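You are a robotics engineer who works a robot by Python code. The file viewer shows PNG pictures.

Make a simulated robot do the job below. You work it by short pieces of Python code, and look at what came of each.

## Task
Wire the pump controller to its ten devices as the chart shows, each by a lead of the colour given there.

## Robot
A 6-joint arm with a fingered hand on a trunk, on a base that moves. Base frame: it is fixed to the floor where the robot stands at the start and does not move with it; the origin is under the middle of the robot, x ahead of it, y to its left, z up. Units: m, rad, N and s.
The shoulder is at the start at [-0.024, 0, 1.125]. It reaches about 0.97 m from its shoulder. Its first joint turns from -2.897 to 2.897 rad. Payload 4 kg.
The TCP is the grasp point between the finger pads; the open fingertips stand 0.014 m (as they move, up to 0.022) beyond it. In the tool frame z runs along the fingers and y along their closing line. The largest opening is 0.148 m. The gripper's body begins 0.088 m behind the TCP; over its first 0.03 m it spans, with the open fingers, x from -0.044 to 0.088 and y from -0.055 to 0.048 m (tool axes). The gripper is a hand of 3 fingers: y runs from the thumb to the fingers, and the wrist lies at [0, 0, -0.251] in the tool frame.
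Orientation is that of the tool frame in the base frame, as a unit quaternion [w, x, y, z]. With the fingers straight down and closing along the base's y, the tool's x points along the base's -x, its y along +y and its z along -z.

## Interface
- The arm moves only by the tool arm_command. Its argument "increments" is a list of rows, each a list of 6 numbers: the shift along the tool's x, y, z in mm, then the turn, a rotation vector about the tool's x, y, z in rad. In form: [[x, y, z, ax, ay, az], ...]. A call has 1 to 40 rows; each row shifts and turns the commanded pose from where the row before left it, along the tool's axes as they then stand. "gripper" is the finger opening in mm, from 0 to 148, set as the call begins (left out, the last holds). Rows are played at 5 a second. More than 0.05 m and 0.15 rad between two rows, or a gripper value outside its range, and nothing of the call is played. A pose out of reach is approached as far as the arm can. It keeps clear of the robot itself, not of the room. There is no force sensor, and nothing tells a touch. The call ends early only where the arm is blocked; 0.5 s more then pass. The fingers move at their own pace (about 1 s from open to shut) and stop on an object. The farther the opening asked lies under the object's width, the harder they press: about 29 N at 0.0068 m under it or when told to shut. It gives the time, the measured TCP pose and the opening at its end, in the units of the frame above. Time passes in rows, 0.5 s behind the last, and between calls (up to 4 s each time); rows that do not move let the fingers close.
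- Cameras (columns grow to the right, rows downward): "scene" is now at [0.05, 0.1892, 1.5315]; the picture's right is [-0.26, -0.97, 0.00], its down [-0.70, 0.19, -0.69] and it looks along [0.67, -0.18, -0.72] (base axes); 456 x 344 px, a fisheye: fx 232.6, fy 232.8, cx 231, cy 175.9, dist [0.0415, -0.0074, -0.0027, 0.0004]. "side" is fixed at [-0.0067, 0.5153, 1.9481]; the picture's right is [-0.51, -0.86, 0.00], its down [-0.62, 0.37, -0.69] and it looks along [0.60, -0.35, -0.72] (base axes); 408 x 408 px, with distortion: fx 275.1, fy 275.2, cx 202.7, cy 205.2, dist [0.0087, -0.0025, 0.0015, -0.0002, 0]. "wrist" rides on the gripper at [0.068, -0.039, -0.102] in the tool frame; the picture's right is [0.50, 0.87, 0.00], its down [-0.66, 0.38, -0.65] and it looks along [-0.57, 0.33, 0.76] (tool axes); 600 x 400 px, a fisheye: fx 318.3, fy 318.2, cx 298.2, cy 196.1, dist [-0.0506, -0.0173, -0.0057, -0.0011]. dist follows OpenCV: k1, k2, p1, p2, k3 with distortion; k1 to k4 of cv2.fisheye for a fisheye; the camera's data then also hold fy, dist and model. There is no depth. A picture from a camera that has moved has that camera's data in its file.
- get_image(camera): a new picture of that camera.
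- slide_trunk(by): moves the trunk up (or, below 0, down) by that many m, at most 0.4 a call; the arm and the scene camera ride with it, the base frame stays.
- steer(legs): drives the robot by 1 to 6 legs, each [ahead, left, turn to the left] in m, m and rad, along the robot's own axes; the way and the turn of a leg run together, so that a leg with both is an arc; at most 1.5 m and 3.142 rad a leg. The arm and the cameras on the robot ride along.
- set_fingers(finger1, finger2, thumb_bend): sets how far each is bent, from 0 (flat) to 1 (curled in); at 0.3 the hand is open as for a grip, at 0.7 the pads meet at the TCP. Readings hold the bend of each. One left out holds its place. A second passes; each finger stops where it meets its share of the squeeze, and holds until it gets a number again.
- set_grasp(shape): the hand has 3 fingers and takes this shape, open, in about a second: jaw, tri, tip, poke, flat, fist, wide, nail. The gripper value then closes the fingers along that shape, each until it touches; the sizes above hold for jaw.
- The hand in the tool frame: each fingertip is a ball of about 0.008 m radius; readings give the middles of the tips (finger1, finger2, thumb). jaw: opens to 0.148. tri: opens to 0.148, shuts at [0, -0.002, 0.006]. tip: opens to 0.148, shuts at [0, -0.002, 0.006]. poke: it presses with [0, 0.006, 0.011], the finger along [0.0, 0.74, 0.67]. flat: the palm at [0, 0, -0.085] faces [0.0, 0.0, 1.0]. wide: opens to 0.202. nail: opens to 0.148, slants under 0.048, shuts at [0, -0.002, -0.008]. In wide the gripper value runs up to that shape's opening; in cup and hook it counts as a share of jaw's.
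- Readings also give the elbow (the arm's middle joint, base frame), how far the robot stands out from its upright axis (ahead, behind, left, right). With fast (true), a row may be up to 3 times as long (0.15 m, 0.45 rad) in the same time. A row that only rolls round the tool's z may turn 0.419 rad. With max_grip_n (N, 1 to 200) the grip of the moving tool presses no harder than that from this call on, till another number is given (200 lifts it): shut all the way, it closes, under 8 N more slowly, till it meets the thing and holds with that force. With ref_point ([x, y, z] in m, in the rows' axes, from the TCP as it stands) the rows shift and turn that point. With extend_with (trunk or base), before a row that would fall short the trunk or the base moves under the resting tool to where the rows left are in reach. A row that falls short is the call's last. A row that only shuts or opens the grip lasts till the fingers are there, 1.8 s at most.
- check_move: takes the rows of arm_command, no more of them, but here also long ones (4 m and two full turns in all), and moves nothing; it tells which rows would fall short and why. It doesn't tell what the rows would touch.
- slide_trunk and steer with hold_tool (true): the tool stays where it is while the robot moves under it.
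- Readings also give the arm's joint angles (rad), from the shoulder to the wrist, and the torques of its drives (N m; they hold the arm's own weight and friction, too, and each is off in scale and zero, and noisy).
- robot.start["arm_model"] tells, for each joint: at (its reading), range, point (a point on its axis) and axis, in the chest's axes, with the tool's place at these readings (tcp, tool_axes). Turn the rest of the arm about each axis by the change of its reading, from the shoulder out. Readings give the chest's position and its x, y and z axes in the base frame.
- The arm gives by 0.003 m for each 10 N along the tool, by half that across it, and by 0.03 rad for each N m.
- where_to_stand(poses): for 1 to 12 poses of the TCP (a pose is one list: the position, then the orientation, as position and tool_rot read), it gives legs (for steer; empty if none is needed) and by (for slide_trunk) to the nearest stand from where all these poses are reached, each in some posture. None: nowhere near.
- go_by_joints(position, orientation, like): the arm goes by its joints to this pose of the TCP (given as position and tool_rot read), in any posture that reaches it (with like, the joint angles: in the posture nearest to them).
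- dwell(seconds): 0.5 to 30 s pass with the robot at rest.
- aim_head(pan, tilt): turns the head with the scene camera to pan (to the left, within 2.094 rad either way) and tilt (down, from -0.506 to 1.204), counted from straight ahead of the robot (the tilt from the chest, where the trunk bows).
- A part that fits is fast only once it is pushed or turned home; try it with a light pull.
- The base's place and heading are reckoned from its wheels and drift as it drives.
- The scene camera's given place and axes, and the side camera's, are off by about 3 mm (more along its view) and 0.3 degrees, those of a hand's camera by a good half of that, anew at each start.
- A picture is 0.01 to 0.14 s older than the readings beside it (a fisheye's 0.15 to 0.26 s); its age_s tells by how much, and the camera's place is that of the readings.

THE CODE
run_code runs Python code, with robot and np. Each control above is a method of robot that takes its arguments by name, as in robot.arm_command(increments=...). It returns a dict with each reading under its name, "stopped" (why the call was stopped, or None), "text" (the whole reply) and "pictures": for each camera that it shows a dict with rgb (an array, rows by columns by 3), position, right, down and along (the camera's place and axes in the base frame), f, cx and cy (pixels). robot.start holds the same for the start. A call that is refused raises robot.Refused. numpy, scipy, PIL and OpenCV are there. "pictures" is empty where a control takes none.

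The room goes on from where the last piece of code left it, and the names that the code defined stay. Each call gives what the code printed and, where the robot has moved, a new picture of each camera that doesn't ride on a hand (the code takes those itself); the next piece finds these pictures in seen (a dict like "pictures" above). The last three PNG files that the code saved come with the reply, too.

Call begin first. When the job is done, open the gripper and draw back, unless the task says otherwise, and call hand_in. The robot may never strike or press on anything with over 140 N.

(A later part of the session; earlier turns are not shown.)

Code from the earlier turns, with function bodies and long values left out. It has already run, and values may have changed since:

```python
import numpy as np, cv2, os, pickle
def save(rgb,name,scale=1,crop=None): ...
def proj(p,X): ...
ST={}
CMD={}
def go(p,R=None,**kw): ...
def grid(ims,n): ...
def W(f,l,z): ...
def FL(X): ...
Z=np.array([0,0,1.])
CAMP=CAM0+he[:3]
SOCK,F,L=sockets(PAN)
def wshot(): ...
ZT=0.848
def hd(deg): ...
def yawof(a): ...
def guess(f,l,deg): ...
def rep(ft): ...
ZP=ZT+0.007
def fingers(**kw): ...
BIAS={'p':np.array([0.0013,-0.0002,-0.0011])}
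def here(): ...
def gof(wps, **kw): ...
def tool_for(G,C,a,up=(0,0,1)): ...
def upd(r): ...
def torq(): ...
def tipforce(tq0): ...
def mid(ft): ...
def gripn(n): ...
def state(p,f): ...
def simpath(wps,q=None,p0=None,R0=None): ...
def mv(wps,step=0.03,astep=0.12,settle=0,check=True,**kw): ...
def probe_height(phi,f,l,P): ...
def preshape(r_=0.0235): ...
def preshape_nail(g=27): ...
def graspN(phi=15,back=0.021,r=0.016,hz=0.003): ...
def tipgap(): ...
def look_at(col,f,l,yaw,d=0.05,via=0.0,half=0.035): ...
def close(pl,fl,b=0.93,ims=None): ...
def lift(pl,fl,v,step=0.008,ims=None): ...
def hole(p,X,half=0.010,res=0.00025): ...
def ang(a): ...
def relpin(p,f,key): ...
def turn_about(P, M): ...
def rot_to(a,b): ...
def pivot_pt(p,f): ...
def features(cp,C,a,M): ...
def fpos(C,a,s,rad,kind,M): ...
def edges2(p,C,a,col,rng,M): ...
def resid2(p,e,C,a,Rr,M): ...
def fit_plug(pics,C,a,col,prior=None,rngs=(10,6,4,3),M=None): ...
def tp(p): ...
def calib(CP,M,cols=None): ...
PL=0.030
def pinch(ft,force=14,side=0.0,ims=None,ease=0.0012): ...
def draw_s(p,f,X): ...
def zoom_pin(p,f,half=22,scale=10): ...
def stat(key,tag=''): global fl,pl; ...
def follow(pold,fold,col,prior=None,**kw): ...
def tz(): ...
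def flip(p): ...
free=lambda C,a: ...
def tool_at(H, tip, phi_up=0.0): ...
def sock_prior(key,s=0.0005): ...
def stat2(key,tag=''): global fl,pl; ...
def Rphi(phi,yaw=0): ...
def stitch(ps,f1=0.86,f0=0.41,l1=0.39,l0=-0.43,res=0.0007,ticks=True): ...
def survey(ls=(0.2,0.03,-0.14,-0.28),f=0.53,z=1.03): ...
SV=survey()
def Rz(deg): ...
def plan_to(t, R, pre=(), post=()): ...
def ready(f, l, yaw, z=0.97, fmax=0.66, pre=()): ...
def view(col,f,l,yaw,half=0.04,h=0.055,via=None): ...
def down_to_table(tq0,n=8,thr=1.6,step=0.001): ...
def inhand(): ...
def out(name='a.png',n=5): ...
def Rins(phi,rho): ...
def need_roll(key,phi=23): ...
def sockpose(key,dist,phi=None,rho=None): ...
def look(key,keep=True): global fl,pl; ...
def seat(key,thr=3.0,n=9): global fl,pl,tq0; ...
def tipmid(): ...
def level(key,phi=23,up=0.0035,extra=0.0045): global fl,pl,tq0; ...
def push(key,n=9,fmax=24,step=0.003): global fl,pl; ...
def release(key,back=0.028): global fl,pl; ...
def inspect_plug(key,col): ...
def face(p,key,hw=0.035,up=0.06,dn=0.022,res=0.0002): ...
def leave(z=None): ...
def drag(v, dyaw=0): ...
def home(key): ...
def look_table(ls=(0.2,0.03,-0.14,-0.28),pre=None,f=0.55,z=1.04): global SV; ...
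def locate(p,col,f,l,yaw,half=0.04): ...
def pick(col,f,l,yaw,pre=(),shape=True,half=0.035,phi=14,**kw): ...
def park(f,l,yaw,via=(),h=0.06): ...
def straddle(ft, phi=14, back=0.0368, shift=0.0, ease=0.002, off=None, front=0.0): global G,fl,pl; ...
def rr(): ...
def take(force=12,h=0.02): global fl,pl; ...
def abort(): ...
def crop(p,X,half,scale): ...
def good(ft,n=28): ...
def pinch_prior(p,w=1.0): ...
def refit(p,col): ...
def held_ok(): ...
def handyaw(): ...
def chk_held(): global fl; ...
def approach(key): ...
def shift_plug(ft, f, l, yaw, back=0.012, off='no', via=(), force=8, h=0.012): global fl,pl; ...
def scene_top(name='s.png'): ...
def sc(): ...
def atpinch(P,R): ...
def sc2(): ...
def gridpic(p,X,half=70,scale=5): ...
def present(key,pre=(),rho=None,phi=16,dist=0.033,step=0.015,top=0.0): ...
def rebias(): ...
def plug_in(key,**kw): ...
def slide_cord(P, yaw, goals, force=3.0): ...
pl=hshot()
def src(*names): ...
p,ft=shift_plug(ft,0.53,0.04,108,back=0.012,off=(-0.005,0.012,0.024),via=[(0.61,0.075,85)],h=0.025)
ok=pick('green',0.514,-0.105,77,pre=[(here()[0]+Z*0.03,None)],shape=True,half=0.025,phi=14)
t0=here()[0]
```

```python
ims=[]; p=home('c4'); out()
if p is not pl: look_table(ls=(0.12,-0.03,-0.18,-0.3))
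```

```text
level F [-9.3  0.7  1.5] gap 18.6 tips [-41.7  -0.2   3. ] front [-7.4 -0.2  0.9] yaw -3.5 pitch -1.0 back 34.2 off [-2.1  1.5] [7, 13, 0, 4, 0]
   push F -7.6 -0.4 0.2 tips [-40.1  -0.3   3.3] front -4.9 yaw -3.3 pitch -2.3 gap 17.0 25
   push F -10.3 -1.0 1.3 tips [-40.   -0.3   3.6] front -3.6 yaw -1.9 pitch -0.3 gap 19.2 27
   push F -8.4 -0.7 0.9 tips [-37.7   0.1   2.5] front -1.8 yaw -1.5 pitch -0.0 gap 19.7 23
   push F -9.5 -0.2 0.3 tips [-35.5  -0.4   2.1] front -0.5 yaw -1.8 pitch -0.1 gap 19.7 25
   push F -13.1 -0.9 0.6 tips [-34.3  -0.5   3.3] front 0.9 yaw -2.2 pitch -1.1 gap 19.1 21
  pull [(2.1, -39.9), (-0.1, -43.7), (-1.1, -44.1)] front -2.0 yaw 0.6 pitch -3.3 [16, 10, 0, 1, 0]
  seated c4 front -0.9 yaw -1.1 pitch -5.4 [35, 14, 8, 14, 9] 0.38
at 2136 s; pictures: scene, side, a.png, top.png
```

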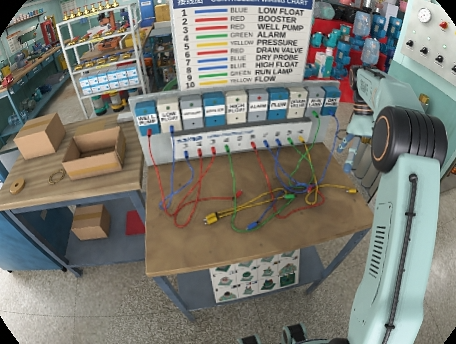

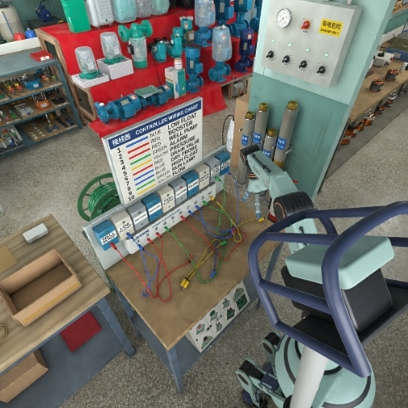

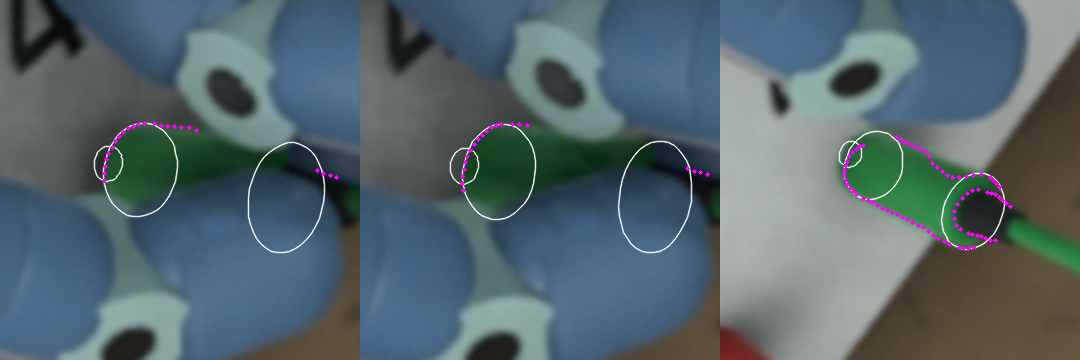

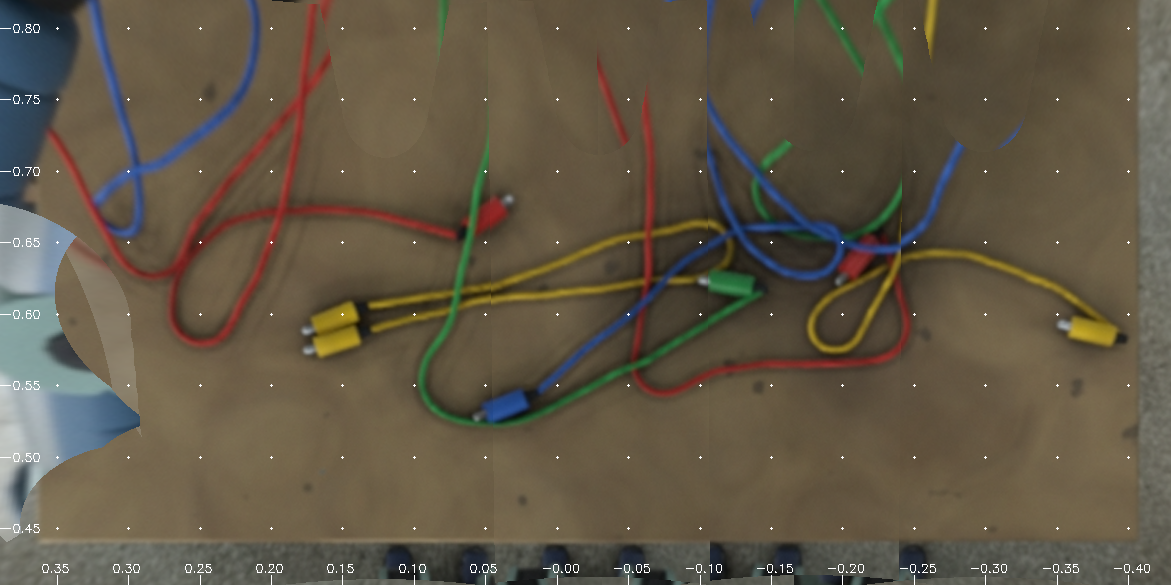

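```python
def rect(p,f,l,half=0.08,res=0.0002,z=0.002,ticks=True):
    n=int(2*half/res); i,j=np.meshgrid(np.arange(n),np.arange(n)); X=W(f+half,l+half,ZT+z)-i[...,None]*res*L-j[...,None]*res*F
    uv=proj(p,X).astype(np.float32); im=cv2.remap(np.ascontiguousarray(p['rgb']),uv[...,0],uv[...,1],cv2.INTER_CUBIC)
    if ticks:
        for ff in np.arange(np.ceil((f-half)/0.02)*0.02,f+half,0.02):
            y=int((f+half-ff)/res); cv2.putText(im,'%.2f'%ff,(2,y+4),0,0.4,(255,255,255),1)
            for ll in np.arange(np.ceil((l-half)/0.02)*0.02,l+half,0.02): cv2.circle(im,(int((l+half-ll)/res),y),1,(255,255,255),-1)
        for ll in np.arange(np.ceil((l-half)/0.02)*0.02,l+half,0.02): cv2.putText(im,'%.2f'%ll,(int((l+half-ll)/res)-16,n-5),0,0.4,(255,255,255),1)
    return im
ready(0.62,0.10,0,pre=[(W(0.56,-0.1,1.04),None)])
R=Rphi(12,0); t=W(0.666,0.11,ZT+0.075)+F*0.03-L*0.03
gof([(t,R)],settle=3); p=wshot(); save(rect(p,0.66,0.12),'r.png'); save(flip(p),'w.png',1.2)
```

```text
([(20.6, -8.4), (19.8, -8.1), (-26.4, -36.8)], [0.69, 0.69, 0.99])
at 2150 s; pictures: scene, side, r.png, w.png
```

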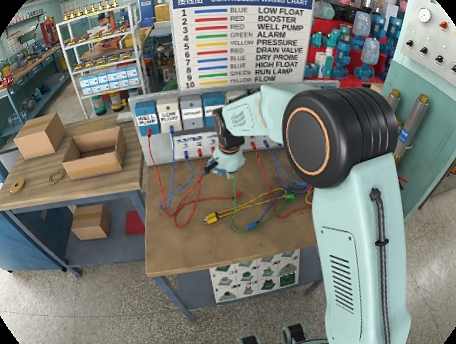

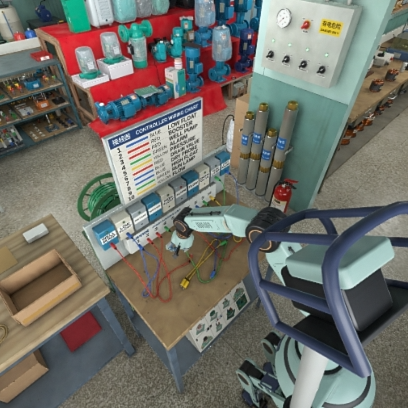

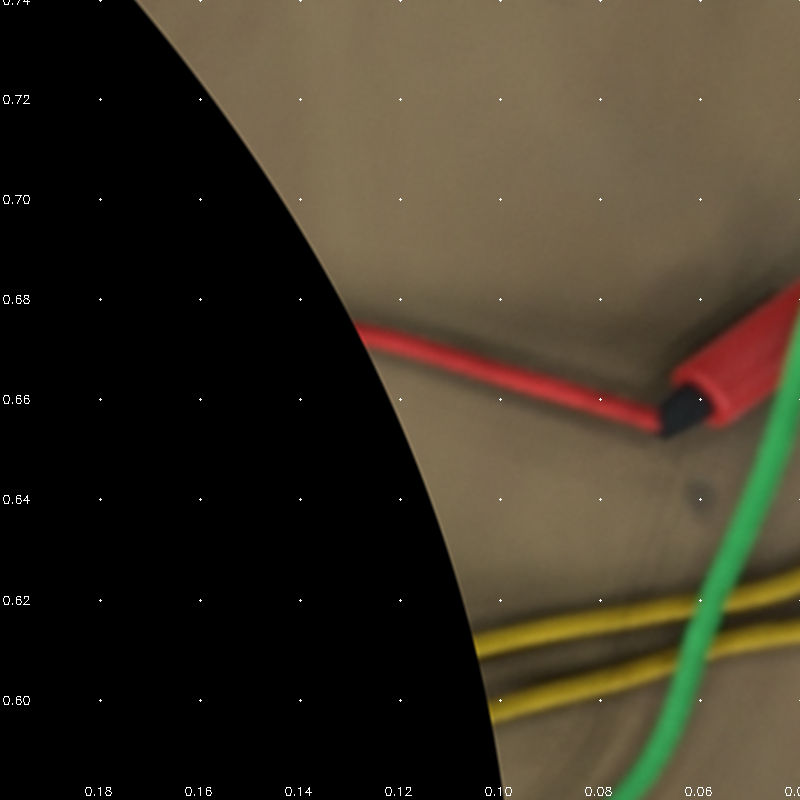

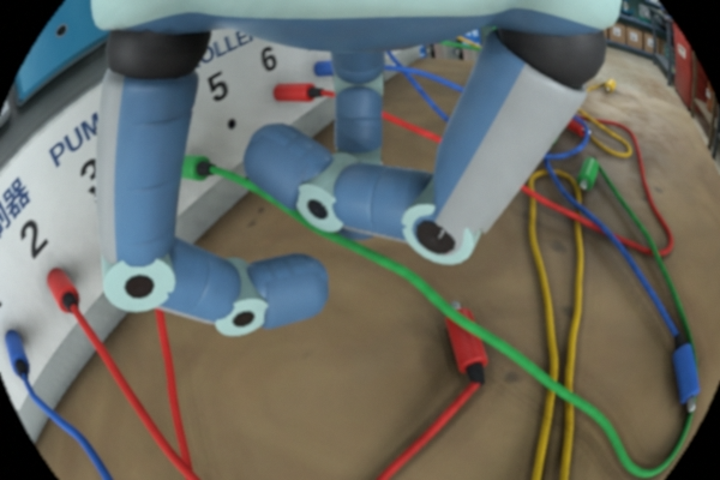

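```python
slide_cord((0.6678,0.11),-16,[(0.675,0.14),(0.674,0.172)])
R=Rphi(12,0); t=W(0.666,0.15,ZT+0.085)+F*0.02
gof([(t,R)],settle=3); fingers(finger1=0.6,finger2=0.6); p=wshot(); save(rect(p,0.66,0.12),'r.png'); save(flip(p),'w.png',1.2)
```

```text
tips [(8.6, -13.6), (8.5, -12.2)] gap 15.3
  pressed [12.8 11.7] [ 1.7 -0.2  3.2]
  slid [12.1 11.3] [ 1.9 -3.4  3. ]
at 2167 s; pictures: scene, side, r.png, w.png
```

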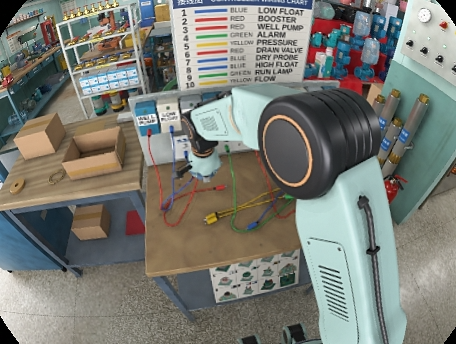

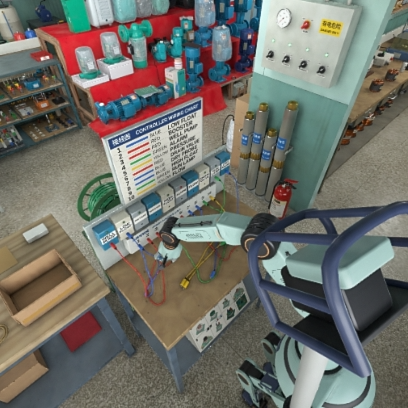

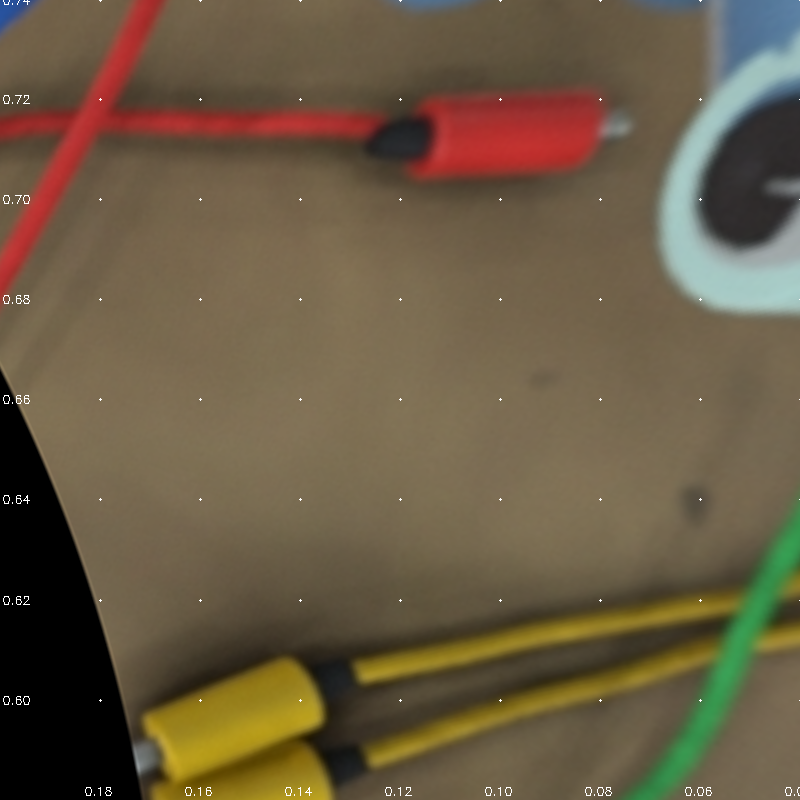

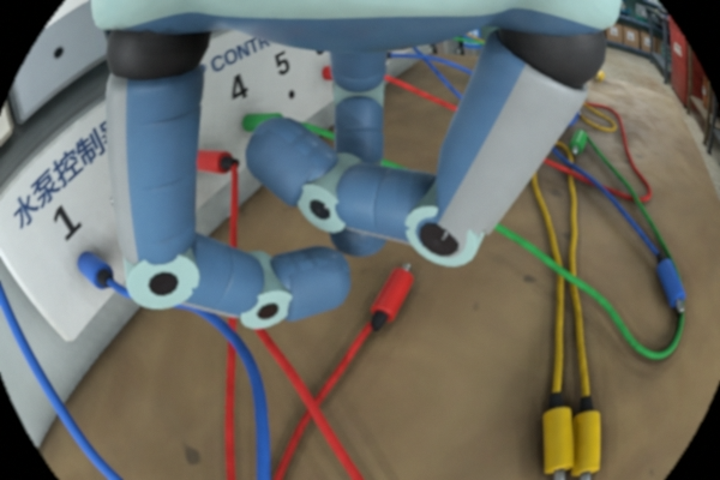

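```python
ft=locate(p,'red',0.713,0.10,-87,0.025); rep(ft)
for phi in (14,8,20):
    g=graspN(phi,0.0368,0.012,0.002); a=hd(yawof(ft['a'])); C=ft['C'].copy(); C[2]=ZP; t,R=tool_for(g,C,a)
    cam=t+R@CAMP; print(phi,'tcp',FL(t),'cam',FL(cam),'wrist',FL(t+R@[0,0,-0.251]),simpath([(t+Z*0.06-BIAS['p'],R),(t-BIAS['p'],R)])[0])
    for k in ('c1','c2','c3','d2'):
        d=min(np.linalg.norm(cam-(SOCK[k]-F*s)) for s in np.linspace(0,0.04,9)); print('  ',k,round(d,3),end='')
    print()
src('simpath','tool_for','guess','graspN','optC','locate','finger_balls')
```

```text
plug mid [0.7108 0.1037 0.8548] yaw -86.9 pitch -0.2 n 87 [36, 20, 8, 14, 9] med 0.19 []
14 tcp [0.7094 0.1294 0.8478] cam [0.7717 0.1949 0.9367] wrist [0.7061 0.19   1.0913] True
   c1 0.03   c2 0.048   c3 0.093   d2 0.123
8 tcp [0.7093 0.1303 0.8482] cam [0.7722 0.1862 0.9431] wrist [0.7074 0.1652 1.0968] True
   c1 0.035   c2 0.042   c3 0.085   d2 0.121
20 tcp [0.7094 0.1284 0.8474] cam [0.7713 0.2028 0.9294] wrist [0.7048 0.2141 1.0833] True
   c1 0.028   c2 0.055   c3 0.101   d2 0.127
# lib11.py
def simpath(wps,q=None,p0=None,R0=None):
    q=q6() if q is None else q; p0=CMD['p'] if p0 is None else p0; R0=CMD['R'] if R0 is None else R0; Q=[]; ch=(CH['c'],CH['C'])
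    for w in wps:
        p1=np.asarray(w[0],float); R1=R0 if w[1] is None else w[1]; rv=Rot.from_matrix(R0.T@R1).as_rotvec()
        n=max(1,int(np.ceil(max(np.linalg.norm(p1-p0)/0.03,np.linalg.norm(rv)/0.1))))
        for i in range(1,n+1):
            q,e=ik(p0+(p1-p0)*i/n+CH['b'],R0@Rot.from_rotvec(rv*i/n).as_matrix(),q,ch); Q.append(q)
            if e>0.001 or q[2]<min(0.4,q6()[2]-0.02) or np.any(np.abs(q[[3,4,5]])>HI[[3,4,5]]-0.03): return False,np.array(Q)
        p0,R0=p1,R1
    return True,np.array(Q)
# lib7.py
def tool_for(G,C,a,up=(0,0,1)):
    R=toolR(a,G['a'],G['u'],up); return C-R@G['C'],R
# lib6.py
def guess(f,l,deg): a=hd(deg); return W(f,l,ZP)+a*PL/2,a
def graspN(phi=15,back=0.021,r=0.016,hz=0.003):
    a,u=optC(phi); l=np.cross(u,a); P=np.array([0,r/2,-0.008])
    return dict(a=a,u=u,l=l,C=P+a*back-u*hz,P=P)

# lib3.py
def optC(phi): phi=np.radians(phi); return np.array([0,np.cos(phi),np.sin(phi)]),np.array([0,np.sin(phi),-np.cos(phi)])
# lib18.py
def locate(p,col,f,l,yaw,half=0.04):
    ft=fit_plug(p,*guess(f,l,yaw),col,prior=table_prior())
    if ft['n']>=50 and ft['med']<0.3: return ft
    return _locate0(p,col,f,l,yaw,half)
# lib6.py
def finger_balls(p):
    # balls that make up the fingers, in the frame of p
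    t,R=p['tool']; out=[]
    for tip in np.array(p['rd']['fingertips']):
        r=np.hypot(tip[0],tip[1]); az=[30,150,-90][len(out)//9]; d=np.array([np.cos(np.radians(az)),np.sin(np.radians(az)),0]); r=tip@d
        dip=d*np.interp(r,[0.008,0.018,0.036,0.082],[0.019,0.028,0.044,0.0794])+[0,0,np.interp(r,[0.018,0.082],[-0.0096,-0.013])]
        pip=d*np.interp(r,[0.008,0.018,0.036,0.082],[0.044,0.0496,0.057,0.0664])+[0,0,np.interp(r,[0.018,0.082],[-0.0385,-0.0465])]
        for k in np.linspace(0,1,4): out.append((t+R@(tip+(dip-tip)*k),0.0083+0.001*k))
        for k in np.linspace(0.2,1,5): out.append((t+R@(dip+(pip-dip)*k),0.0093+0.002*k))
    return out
at 2167 s; pictures: none, as the robot has not moved
```

```python
def rev(ft):
    g=dict(ft); g['C']=ft['C']-ft['a']*PL; g['a']=-ft['a']; return g
ims=[]; FR=ft
gof(plan_to(W(0.65,0.09,0.96),Rphi(12,93),[(W(0.65,0.13,0.96),None)])); preshape_nail(27)
g=graspN(12,0.0372,0.012,0.002); t,R=tool_for(g,*guess(0.711,0.104,93)); t=t+Z*0.055+hd(93)*0.03
gof([(t,R)],settle=3); p=wshot(); ft=locate(p,'red',0.711,0.104,-87,0.025); rep(ft); save(flip(p),'w.png',1.2)
```

```text
([(21.5, -8.8), (20.5, -8.7), (-27.0, -38.6)], [0.68, 0.68, 1.0])
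  plug mid [0.711 0.104 0.855] yaw -87.0 pitch 0.0 n 0 [0, 0, 0, 0, 0] med 9.00 []
at 2184 s; pictures: scene, side, w.png
```

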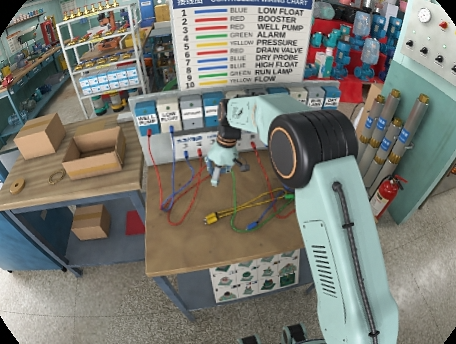

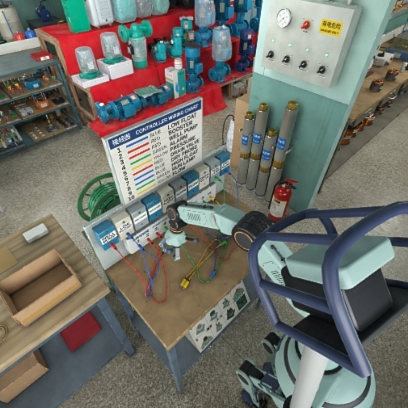

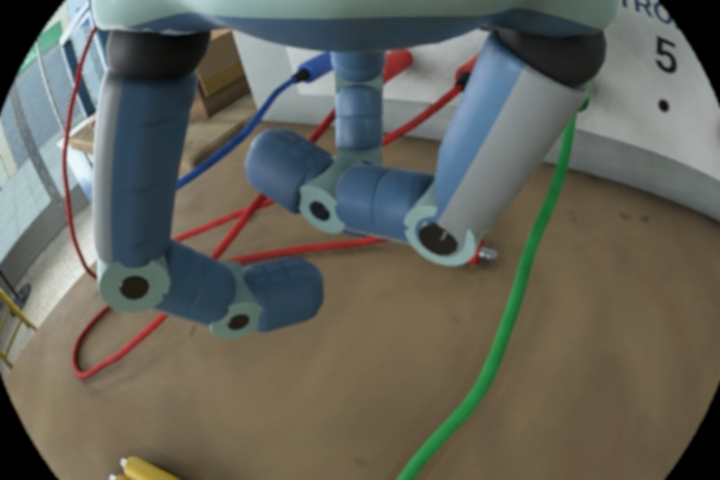

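```python
ims=[]
try:
    p,ft=shift_plug(rev(FR),0.712,0.107,119,back=0.015,off='no',h=0.010)
except Exception as e: print('ERR',e)
p=wshot(); ft=locate(p,'red',0.712,0.107,-61,0.025); rep(ft); save(flip(p),'w.png',1.2); out()
```

```text
down [10.6 10.2] 1.7 [11.7 10.8] hand [11.7  1.5  4.2] [0, 0, 0, 0, 0]
  body [(7.1, -15.9), (7.2, -16.0)] gap 14.0 [18.  17.8]
  carried gap 14.0
  plug mid [0.712 0.107 0.855] yaw 119.0 pitch 0.0 n 0 [0, 0, 0, 0, 0] med 9.00 []
  plug mid [0.712 0.107 0.855] yaw -61.0 pitch 0.0 n 0 [0, 0, 0, 0, 0] med 9.00 []
at 2201 s; pictures: scene, side, w.png, a.png
```

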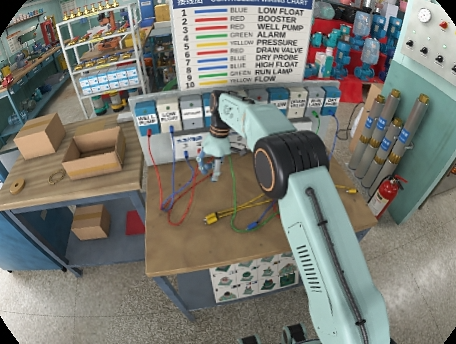

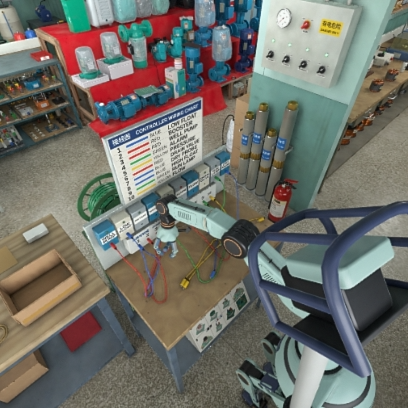

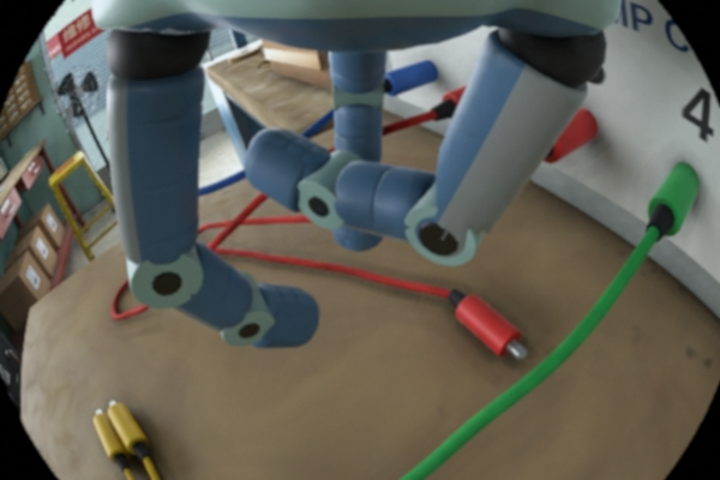

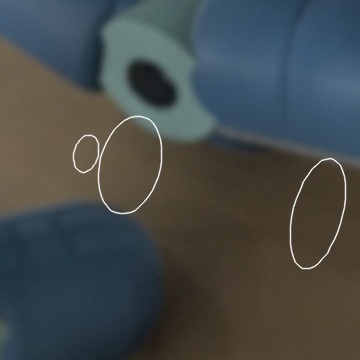

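```python
save(rect(p,0.74,0.10),'r.png')
ft=locate(p,'red',0.75,0.085,-100,0.04); rep(ft)
upd(robot.dwell(seconds=3)); p=wshot(); ft=locate(p,'red',*mid(ft),0.03); rep(ft)
```

```text
plug mid [0.7805 0.1073 0.8546] yaw -89.1 pitch 1.7 n 56 [36, 12, 8, 0, 0] med 0.20 []
  plug mid [0.7808 0.1075 0.8545] yaw -89.2 pitch 1.6 n 56 [36, 12, 8, 0, 0] med 0.22 []
at 2204 s; pictures: scene, side, r.png
```

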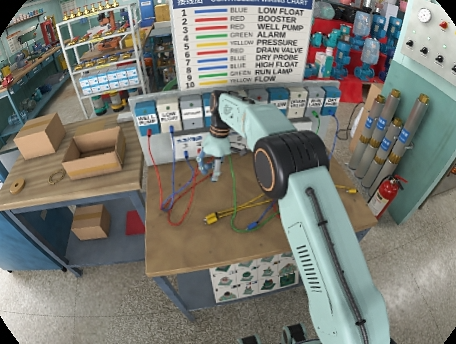

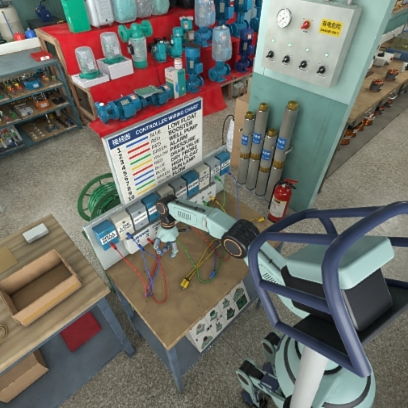

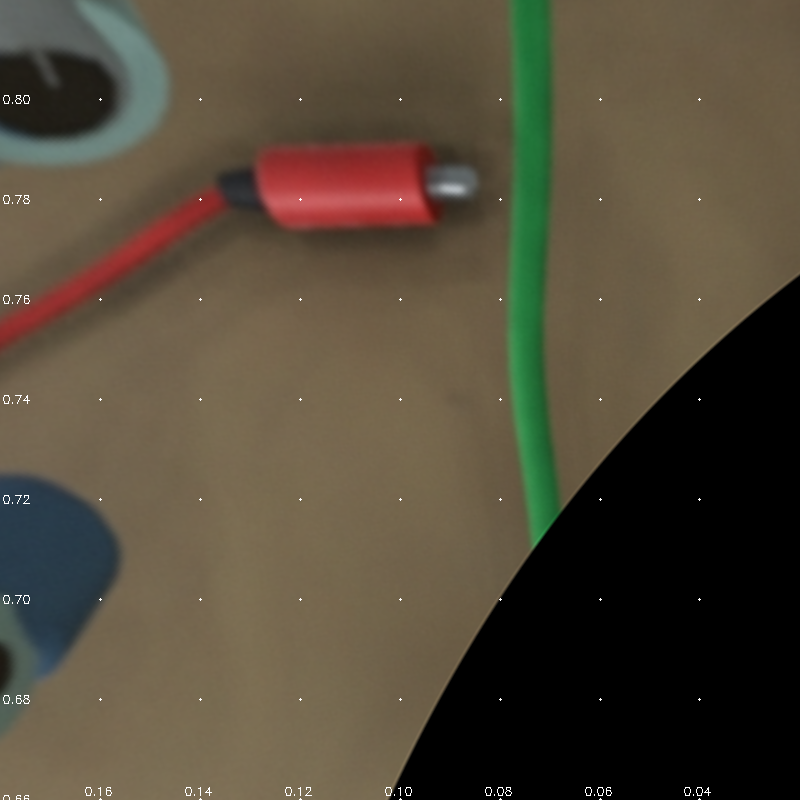

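```python
look_table(ls=(0.24,0.16,0.05),pre=[(here()[0]-F*0.06+Z*0.03,None)],f=0.58,z=1.03)
save(rect(SV[1] if False else SV[0],0.70,0.2,half=0.14,res=0.00035),'r.png')
save(grid([rect(p,0.70,0.2,half=0.14,res=0.0005) for p in SV],3),'r.png')
```

```text
at 2216 s; pictures: scene, side, top.png, r.png
```

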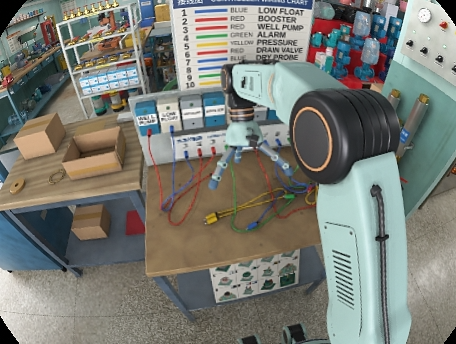

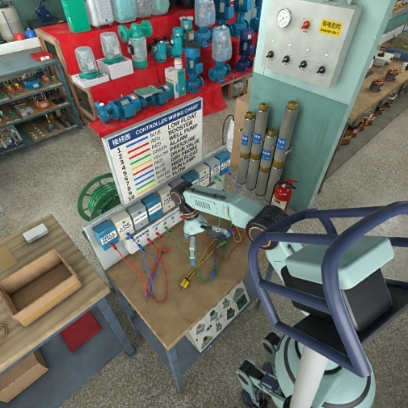

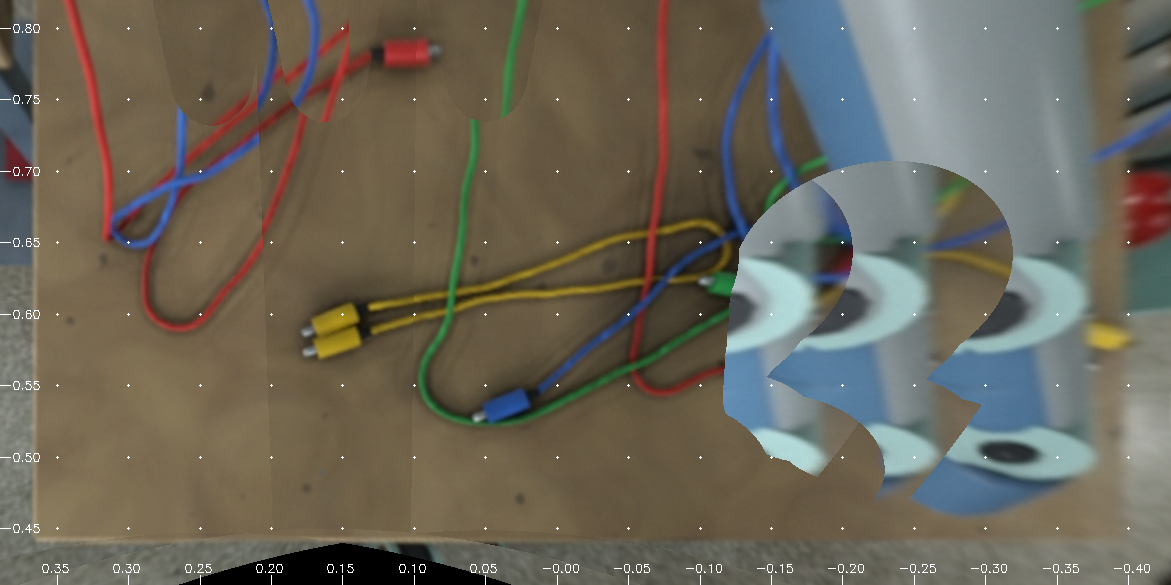

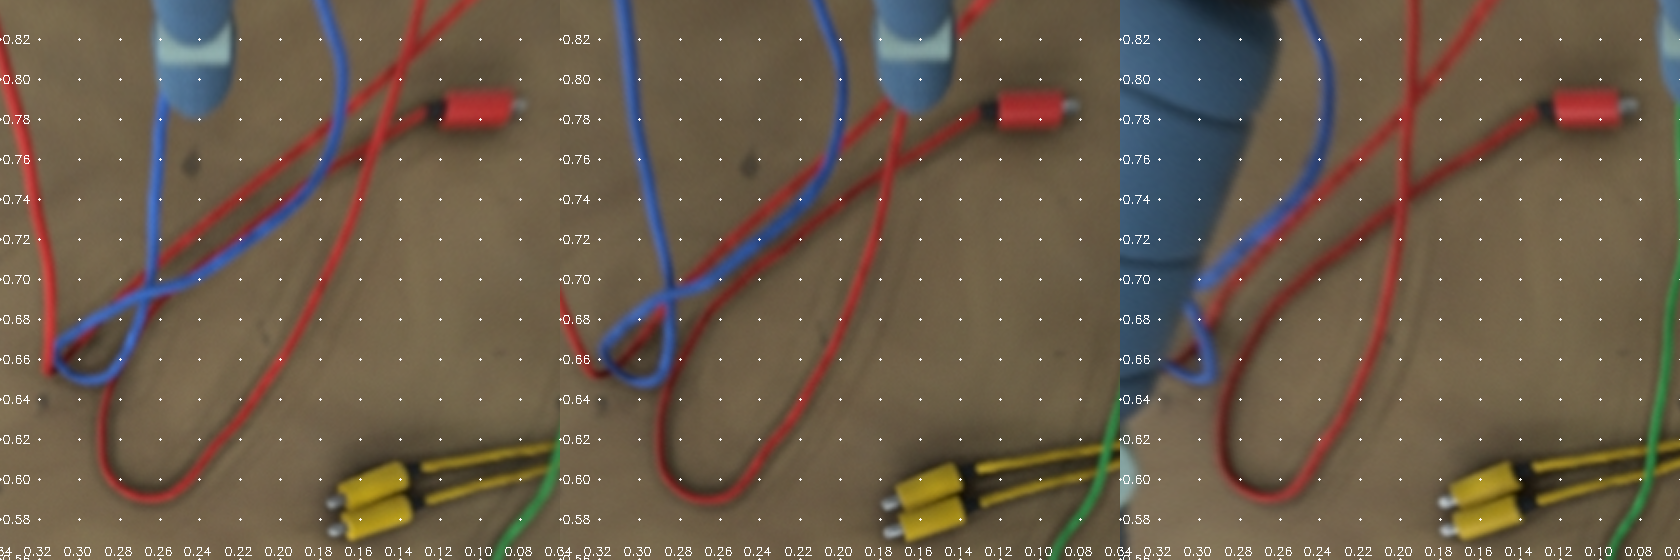

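```python
gof(plan_to(W(0.63,0.09,0.98),Rphi(10,90))); preshape_nail(27)
TB={}
for b in (0.6,0.5,0.4,0.3,0.4,0.5,0.56,0.62,0.68):
    fingers(finger1=b,finger2=b); go(CMD['p'],settle=1); T=np.array(ST['r']['fingertips']); TB[b]=T.copy(); print(b,(T*1000).round(1).tolist(),ST['r']['bend'])
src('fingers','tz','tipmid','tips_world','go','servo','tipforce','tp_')
```

```text
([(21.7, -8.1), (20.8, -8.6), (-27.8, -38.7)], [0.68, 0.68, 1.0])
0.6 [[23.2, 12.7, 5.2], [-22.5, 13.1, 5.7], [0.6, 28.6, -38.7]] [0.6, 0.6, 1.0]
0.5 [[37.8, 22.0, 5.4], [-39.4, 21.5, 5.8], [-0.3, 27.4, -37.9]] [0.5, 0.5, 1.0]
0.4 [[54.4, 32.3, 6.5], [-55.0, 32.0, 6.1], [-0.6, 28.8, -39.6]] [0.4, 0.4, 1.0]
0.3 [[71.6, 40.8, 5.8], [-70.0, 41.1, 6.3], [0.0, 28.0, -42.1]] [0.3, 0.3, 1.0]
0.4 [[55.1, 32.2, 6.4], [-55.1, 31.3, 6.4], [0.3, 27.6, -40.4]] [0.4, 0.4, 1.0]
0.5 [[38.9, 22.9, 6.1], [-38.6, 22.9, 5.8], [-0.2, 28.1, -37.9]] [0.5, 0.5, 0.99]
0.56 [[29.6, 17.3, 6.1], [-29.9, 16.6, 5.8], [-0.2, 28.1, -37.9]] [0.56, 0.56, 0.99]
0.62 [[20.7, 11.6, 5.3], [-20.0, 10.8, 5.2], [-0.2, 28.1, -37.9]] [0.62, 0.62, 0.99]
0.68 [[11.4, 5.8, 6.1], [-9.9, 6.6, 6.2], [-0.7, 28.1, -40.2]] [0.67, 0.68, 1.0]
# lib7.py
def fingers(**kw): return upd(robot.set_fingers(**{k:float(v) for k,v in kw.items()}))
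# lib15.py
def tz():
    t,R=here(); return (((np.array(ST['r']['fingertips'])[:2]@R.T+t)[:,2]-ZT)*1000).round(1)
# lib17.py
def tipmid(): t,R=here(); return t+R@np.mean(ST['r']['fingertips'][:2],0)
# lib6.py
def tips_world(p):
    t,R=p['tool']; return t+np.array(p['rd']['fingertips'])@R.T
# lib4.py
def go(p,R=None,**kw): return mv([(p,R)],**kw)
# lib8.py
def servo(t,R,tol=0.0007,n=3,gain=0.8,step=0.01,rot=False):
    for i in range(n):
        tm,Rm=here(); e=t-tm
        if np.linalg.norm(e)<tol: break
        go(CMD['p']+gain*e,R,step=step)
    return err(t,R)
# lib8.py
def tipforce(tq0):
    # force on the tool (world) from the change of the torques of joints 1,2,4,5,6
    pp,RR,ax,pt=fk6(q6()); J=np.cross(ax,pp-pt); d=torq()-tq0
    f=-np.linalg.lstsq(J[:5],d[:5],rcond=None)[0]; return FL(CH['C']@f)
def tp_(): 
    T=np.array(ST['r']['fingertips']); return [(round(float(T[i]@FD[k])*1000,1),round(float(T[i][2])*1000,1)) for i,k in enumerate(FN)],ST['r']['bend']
at 2241 s; pictures: scene, side
```

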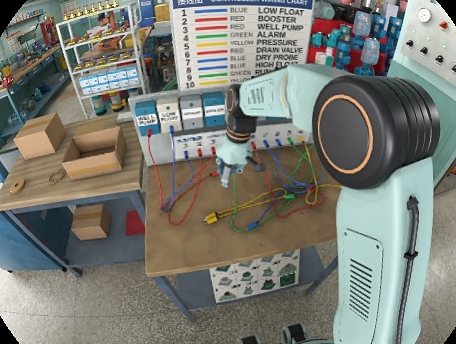

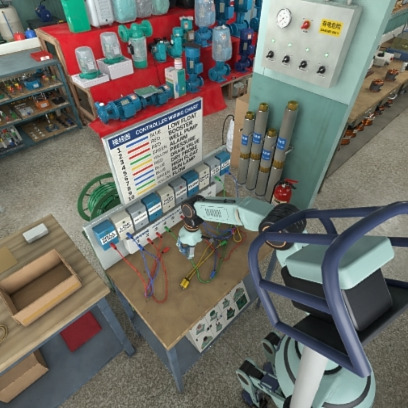

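```python
fingers(finger1=0.2,finger2=0.2); go(CMD['p'],settle=2); T=np.array(ST['r']['fingertips']); print((T*1000).round(1))
R0=Rphi(0,91); print(FL(R0[:,0]),FL(R0[:,1]),FL(R0[:,2]))
def tip2(): t,R=here(); return t+R@np.array(ST['r']['fingertips'][1])
def tip1(): t,R=here(); return t+R@np.array(ST['r']['fingertips'][0])
t=W(0.755,0.108,ZT+0.075)-R0@T[1]
print(simpath([(t-BIAS['p'],R0),(t-Z*0.065+F*0.05-BIAS['p'],R0)])[0])
gof([(t,R0),(t-Z*0.04,R0,0.01)],settle=3,max_grip_n=6); p=wshot(); print(FL(tip2()),FL(tip1()))
ft=locate(p,'red',0.781,0.107,-89,0.03); rep(ft); save(flip(p),'w.png',1.4)
```

```text
[[ 80.1  46.4   0.3]
 [-81.4  46.4   0.1]
 [  0.3  28.4 -40.3]]
[-0.9998 -0.0175  0.    ] [-0.0175  0.9998  0.    ] [ 0.  0. -1.]
True
[0.7565 0.1097 0.882 ] [0.5951 0.1069 0.8821]
  plug mid [0.7819 0.108  0.8548] yaw -90.0 pitch 0.6 n 50 [34, 12, 4, 0, 0] med 0.14 []
at 2245 s; pictures: scene, side, w.png
```

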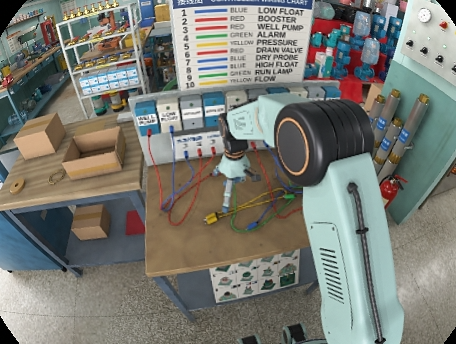

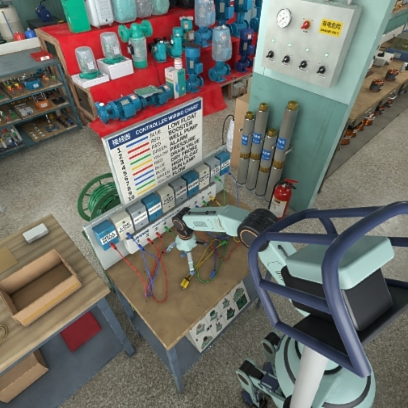

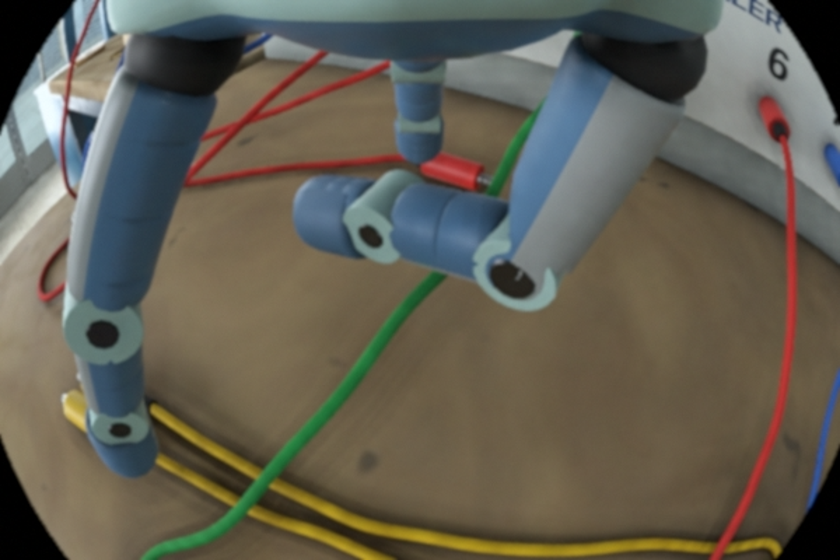

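```python
tq=torq()
def tipto(f,l,h,step=0.006,settle=1,which=tip2):
    e=W(f,l,ZT+h)-which(); go(CMD['p']+e,step=step,settle=settle); print('  tip',FL(which()),tz(),tipforce(tq).round(1))
tipto(0.765,0.111,0.0255)
tipto(0.8015,0.111,0.0255)
tipto(0.8015,0.111,0.0115,step=0.004,settle=3)
p=wshot(); ft=locate(p,'red',0.781,0.107,-89,0.02); rep(ft); save(flip(p),'w.png',1.4)
```

```text
tip [0.7646 0.111  0.8724] [24.7 24.4] [-0.8  0.4  0. ]
  tip [0.8019 0.1104 0.8746] [26.9 26.6] [ 1.2  0.  -3.5]
  tip [0.8015 0.1119 0.8592] [11.3 11.2] [ 1.5  0.1 -3. ]
  plug mid [0.7816 0.1059 0.8549] yaw -87.6 pitch 0.4 n 21 [11, 6, 4, 0, 0] med 0.21 []
at 2250 s; pictures: scene, side, w.png
```

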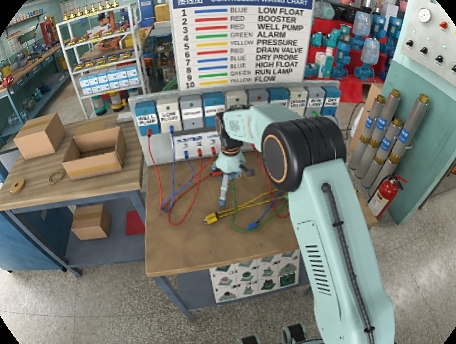

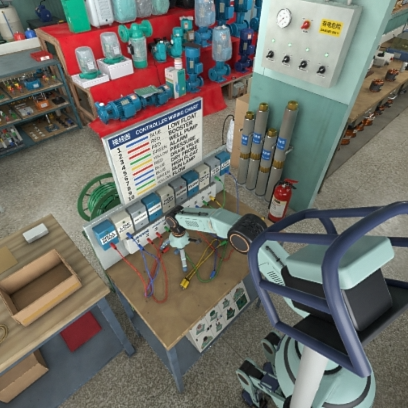

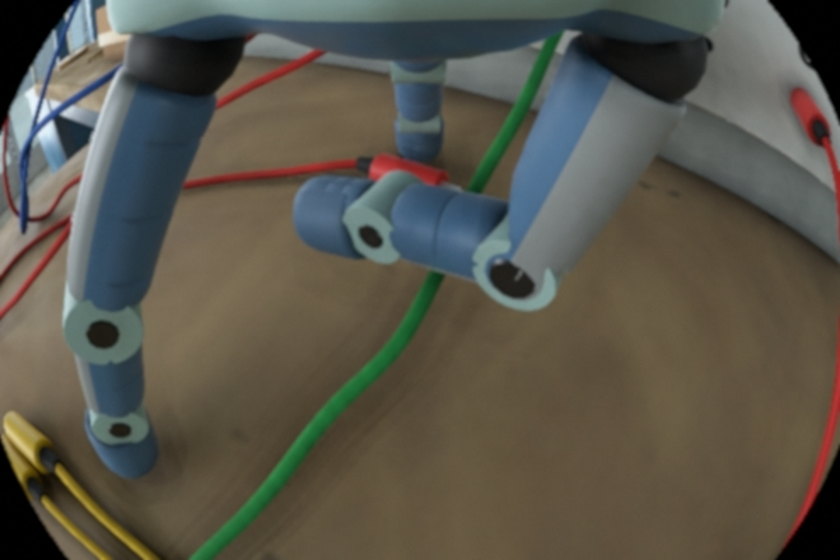

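```python
ims=[]
for b,up in ((0.25,0.003),(0.30,0.003),(0.36,0),(0.42,0),(0.48,0)):
    if up: go(CMD['p']+Z*up,settle=0)
    fingers(finger1=b,finger2=b); x=FL(tip2()); tipto(x[0],0.1115,0.0105,settle=0)
go(CMD['p'],settle=2); p=wshot(); ft=locate(p,'red',FL(tip2())[0]-0.02,0.107,-89,0.03); rep(ft); print(FL(tip1())); save(flip(p),'w.png',1.4)
```

```text
tip [0.7957 0.111  0.8574] [9.3 9.4] [ 1.1  0.1 -2.9]
  tip [0.7921 0.1107 0.8606] [12.7 12.6] [-0.1  0.  -2.2]
  tip [0.7882 0.1085 0.8564] [10.2  8.4] [ 0.9 -0.  -2.5]
  tip [0.7804 0.1129 0.8569] [11.3  8.9] [ 0.6  0.3 -2.1]
  tip [0.7721 0.1085 0.8577] [9.4 9.7] [ 1.2 -0.3 -0.8]
  plug mid [0.7513 0.107  0.855 ] yaw -89.0 pitch 0.0 n 0 [0, 0, 0, 0, 0] med 9.00 []
[0.6567 0.1133 0.8574]
at 2262 s; pictures: scene, side, w.png
```

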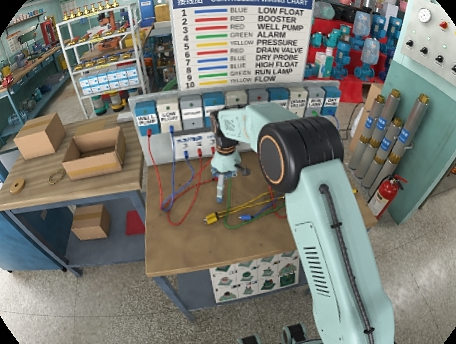

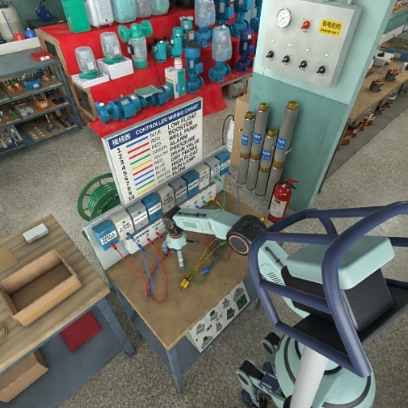

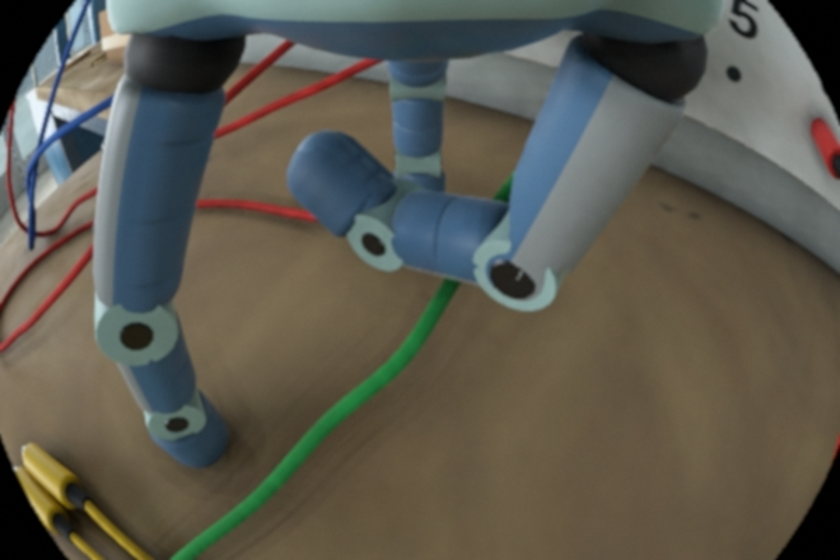

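```python
ims=[]; print(ST['r']['bend'])
for b in (0.44,0.49,0.53,0.56):
    fingers(finger1=b,finger2=b); go(CMD['p'],settle=1); x=FL(tip2()); tipto(x[0],0.1115,0.0105,settle=0); print(ST['r']['bend'])
    p=wshot(); ims.append(flip(p)[60:340,120:480])
go(CMD['p'],settle=2); p=wshot(); ft=locate(p,'red',FL(tipmid())[0],0.107,-89,0.03); rep(ft); print(FL(tip1())); save(flip(p),'w.png',1.4); out(n=4)
```

```text
[0.35, 0.42, 1.0]
  tip [0.7685 0.1102 0.8599] [10.3 11.9] [ 0.1  0.2 -2.1]
[0.33, 0.44, 1.0]
  tip [0.7607 0.1106 0.8599] [ 8.1 11.9] [ 0.  -1.9  4.4]
[0.39, 0.49, 1.0]
  tip [0.7547 0.1108 0.8583] [ 9.3 10.3] [ 2.  -1.9  1.5]
[0.39, 0.53, 1.0]
  tip [0.7497 0.1109 0.8588] [ 9.1 10.8] [ 2.2 -1.4 -0.5]
[0.38, 0.56, 1.0]
  plug mid [0.7359 0.0941 0.8548] yaw -88.3 pitch 0.6 n 47 [30, 8, 9, 0, 0] med 0.06 []
[0.6607 0.1233 0.8571]
at 2274 s; pictures: scene, side, w.png, a.png
```

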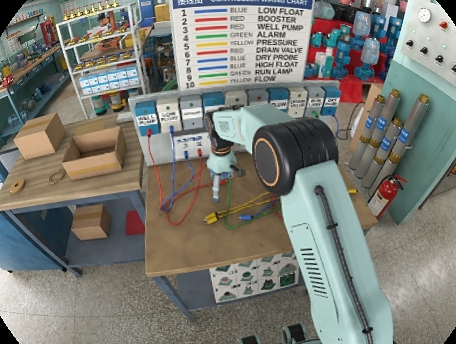

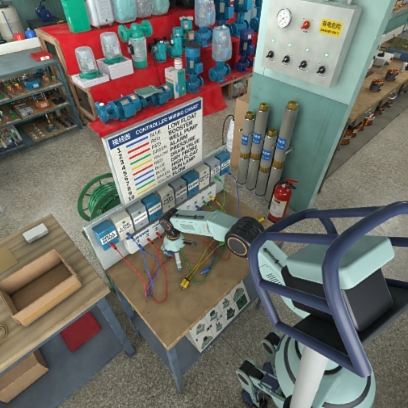

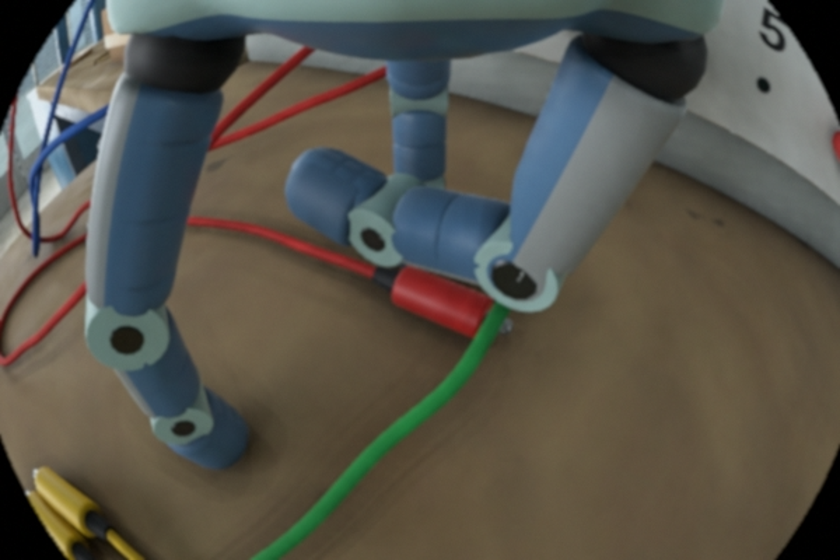

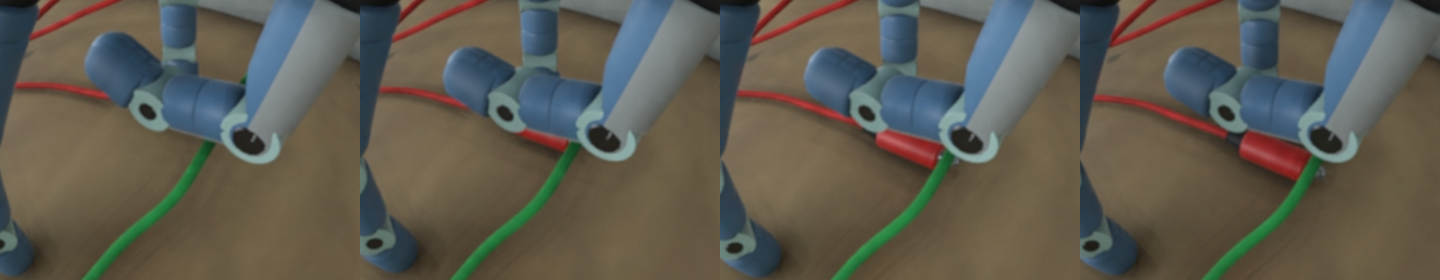

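```python
ims=[]
go(CMD['p']+Z*0.003,settle=1); fingers(finger1=0.56); go(CMD['p'],settle=2); print(ST['r']['bend'],tz())
x=FL(tip2()); tipto(x[0],0.098,0.012,settle=1)
x=FL(tip2()); tipto(x[0]-0.03,0.096,0.012,step=0.003,settle=2)
p=wshot(); ft=locate(p,'red',FL(tip2())[0]-0.017,0.094,-89,0.025); rep(ft); print(FL(tip1())); save(flip(p),'w.png',1.4)
```

```text
[0.45, 0.56, 1.0] [ 9.3 13.6]
  tip [0.7504 0.0989 0.8612] [ 9.3 13.2] [-0.2  1.3  1.5]
  tip [0.7211 0.0945 0.8609] [10.5 12.9] [3.3 0.3 5.6]
  plug mid [0.7064 0.0921 0.8551] yaw -102.9 pitch 0.4 n 37 [28, 4, 5, 0, 0] med 0.13 []
[0.6578 0.1033 0.8585]
at 2280 s; pictures: scene, side, w.png
```

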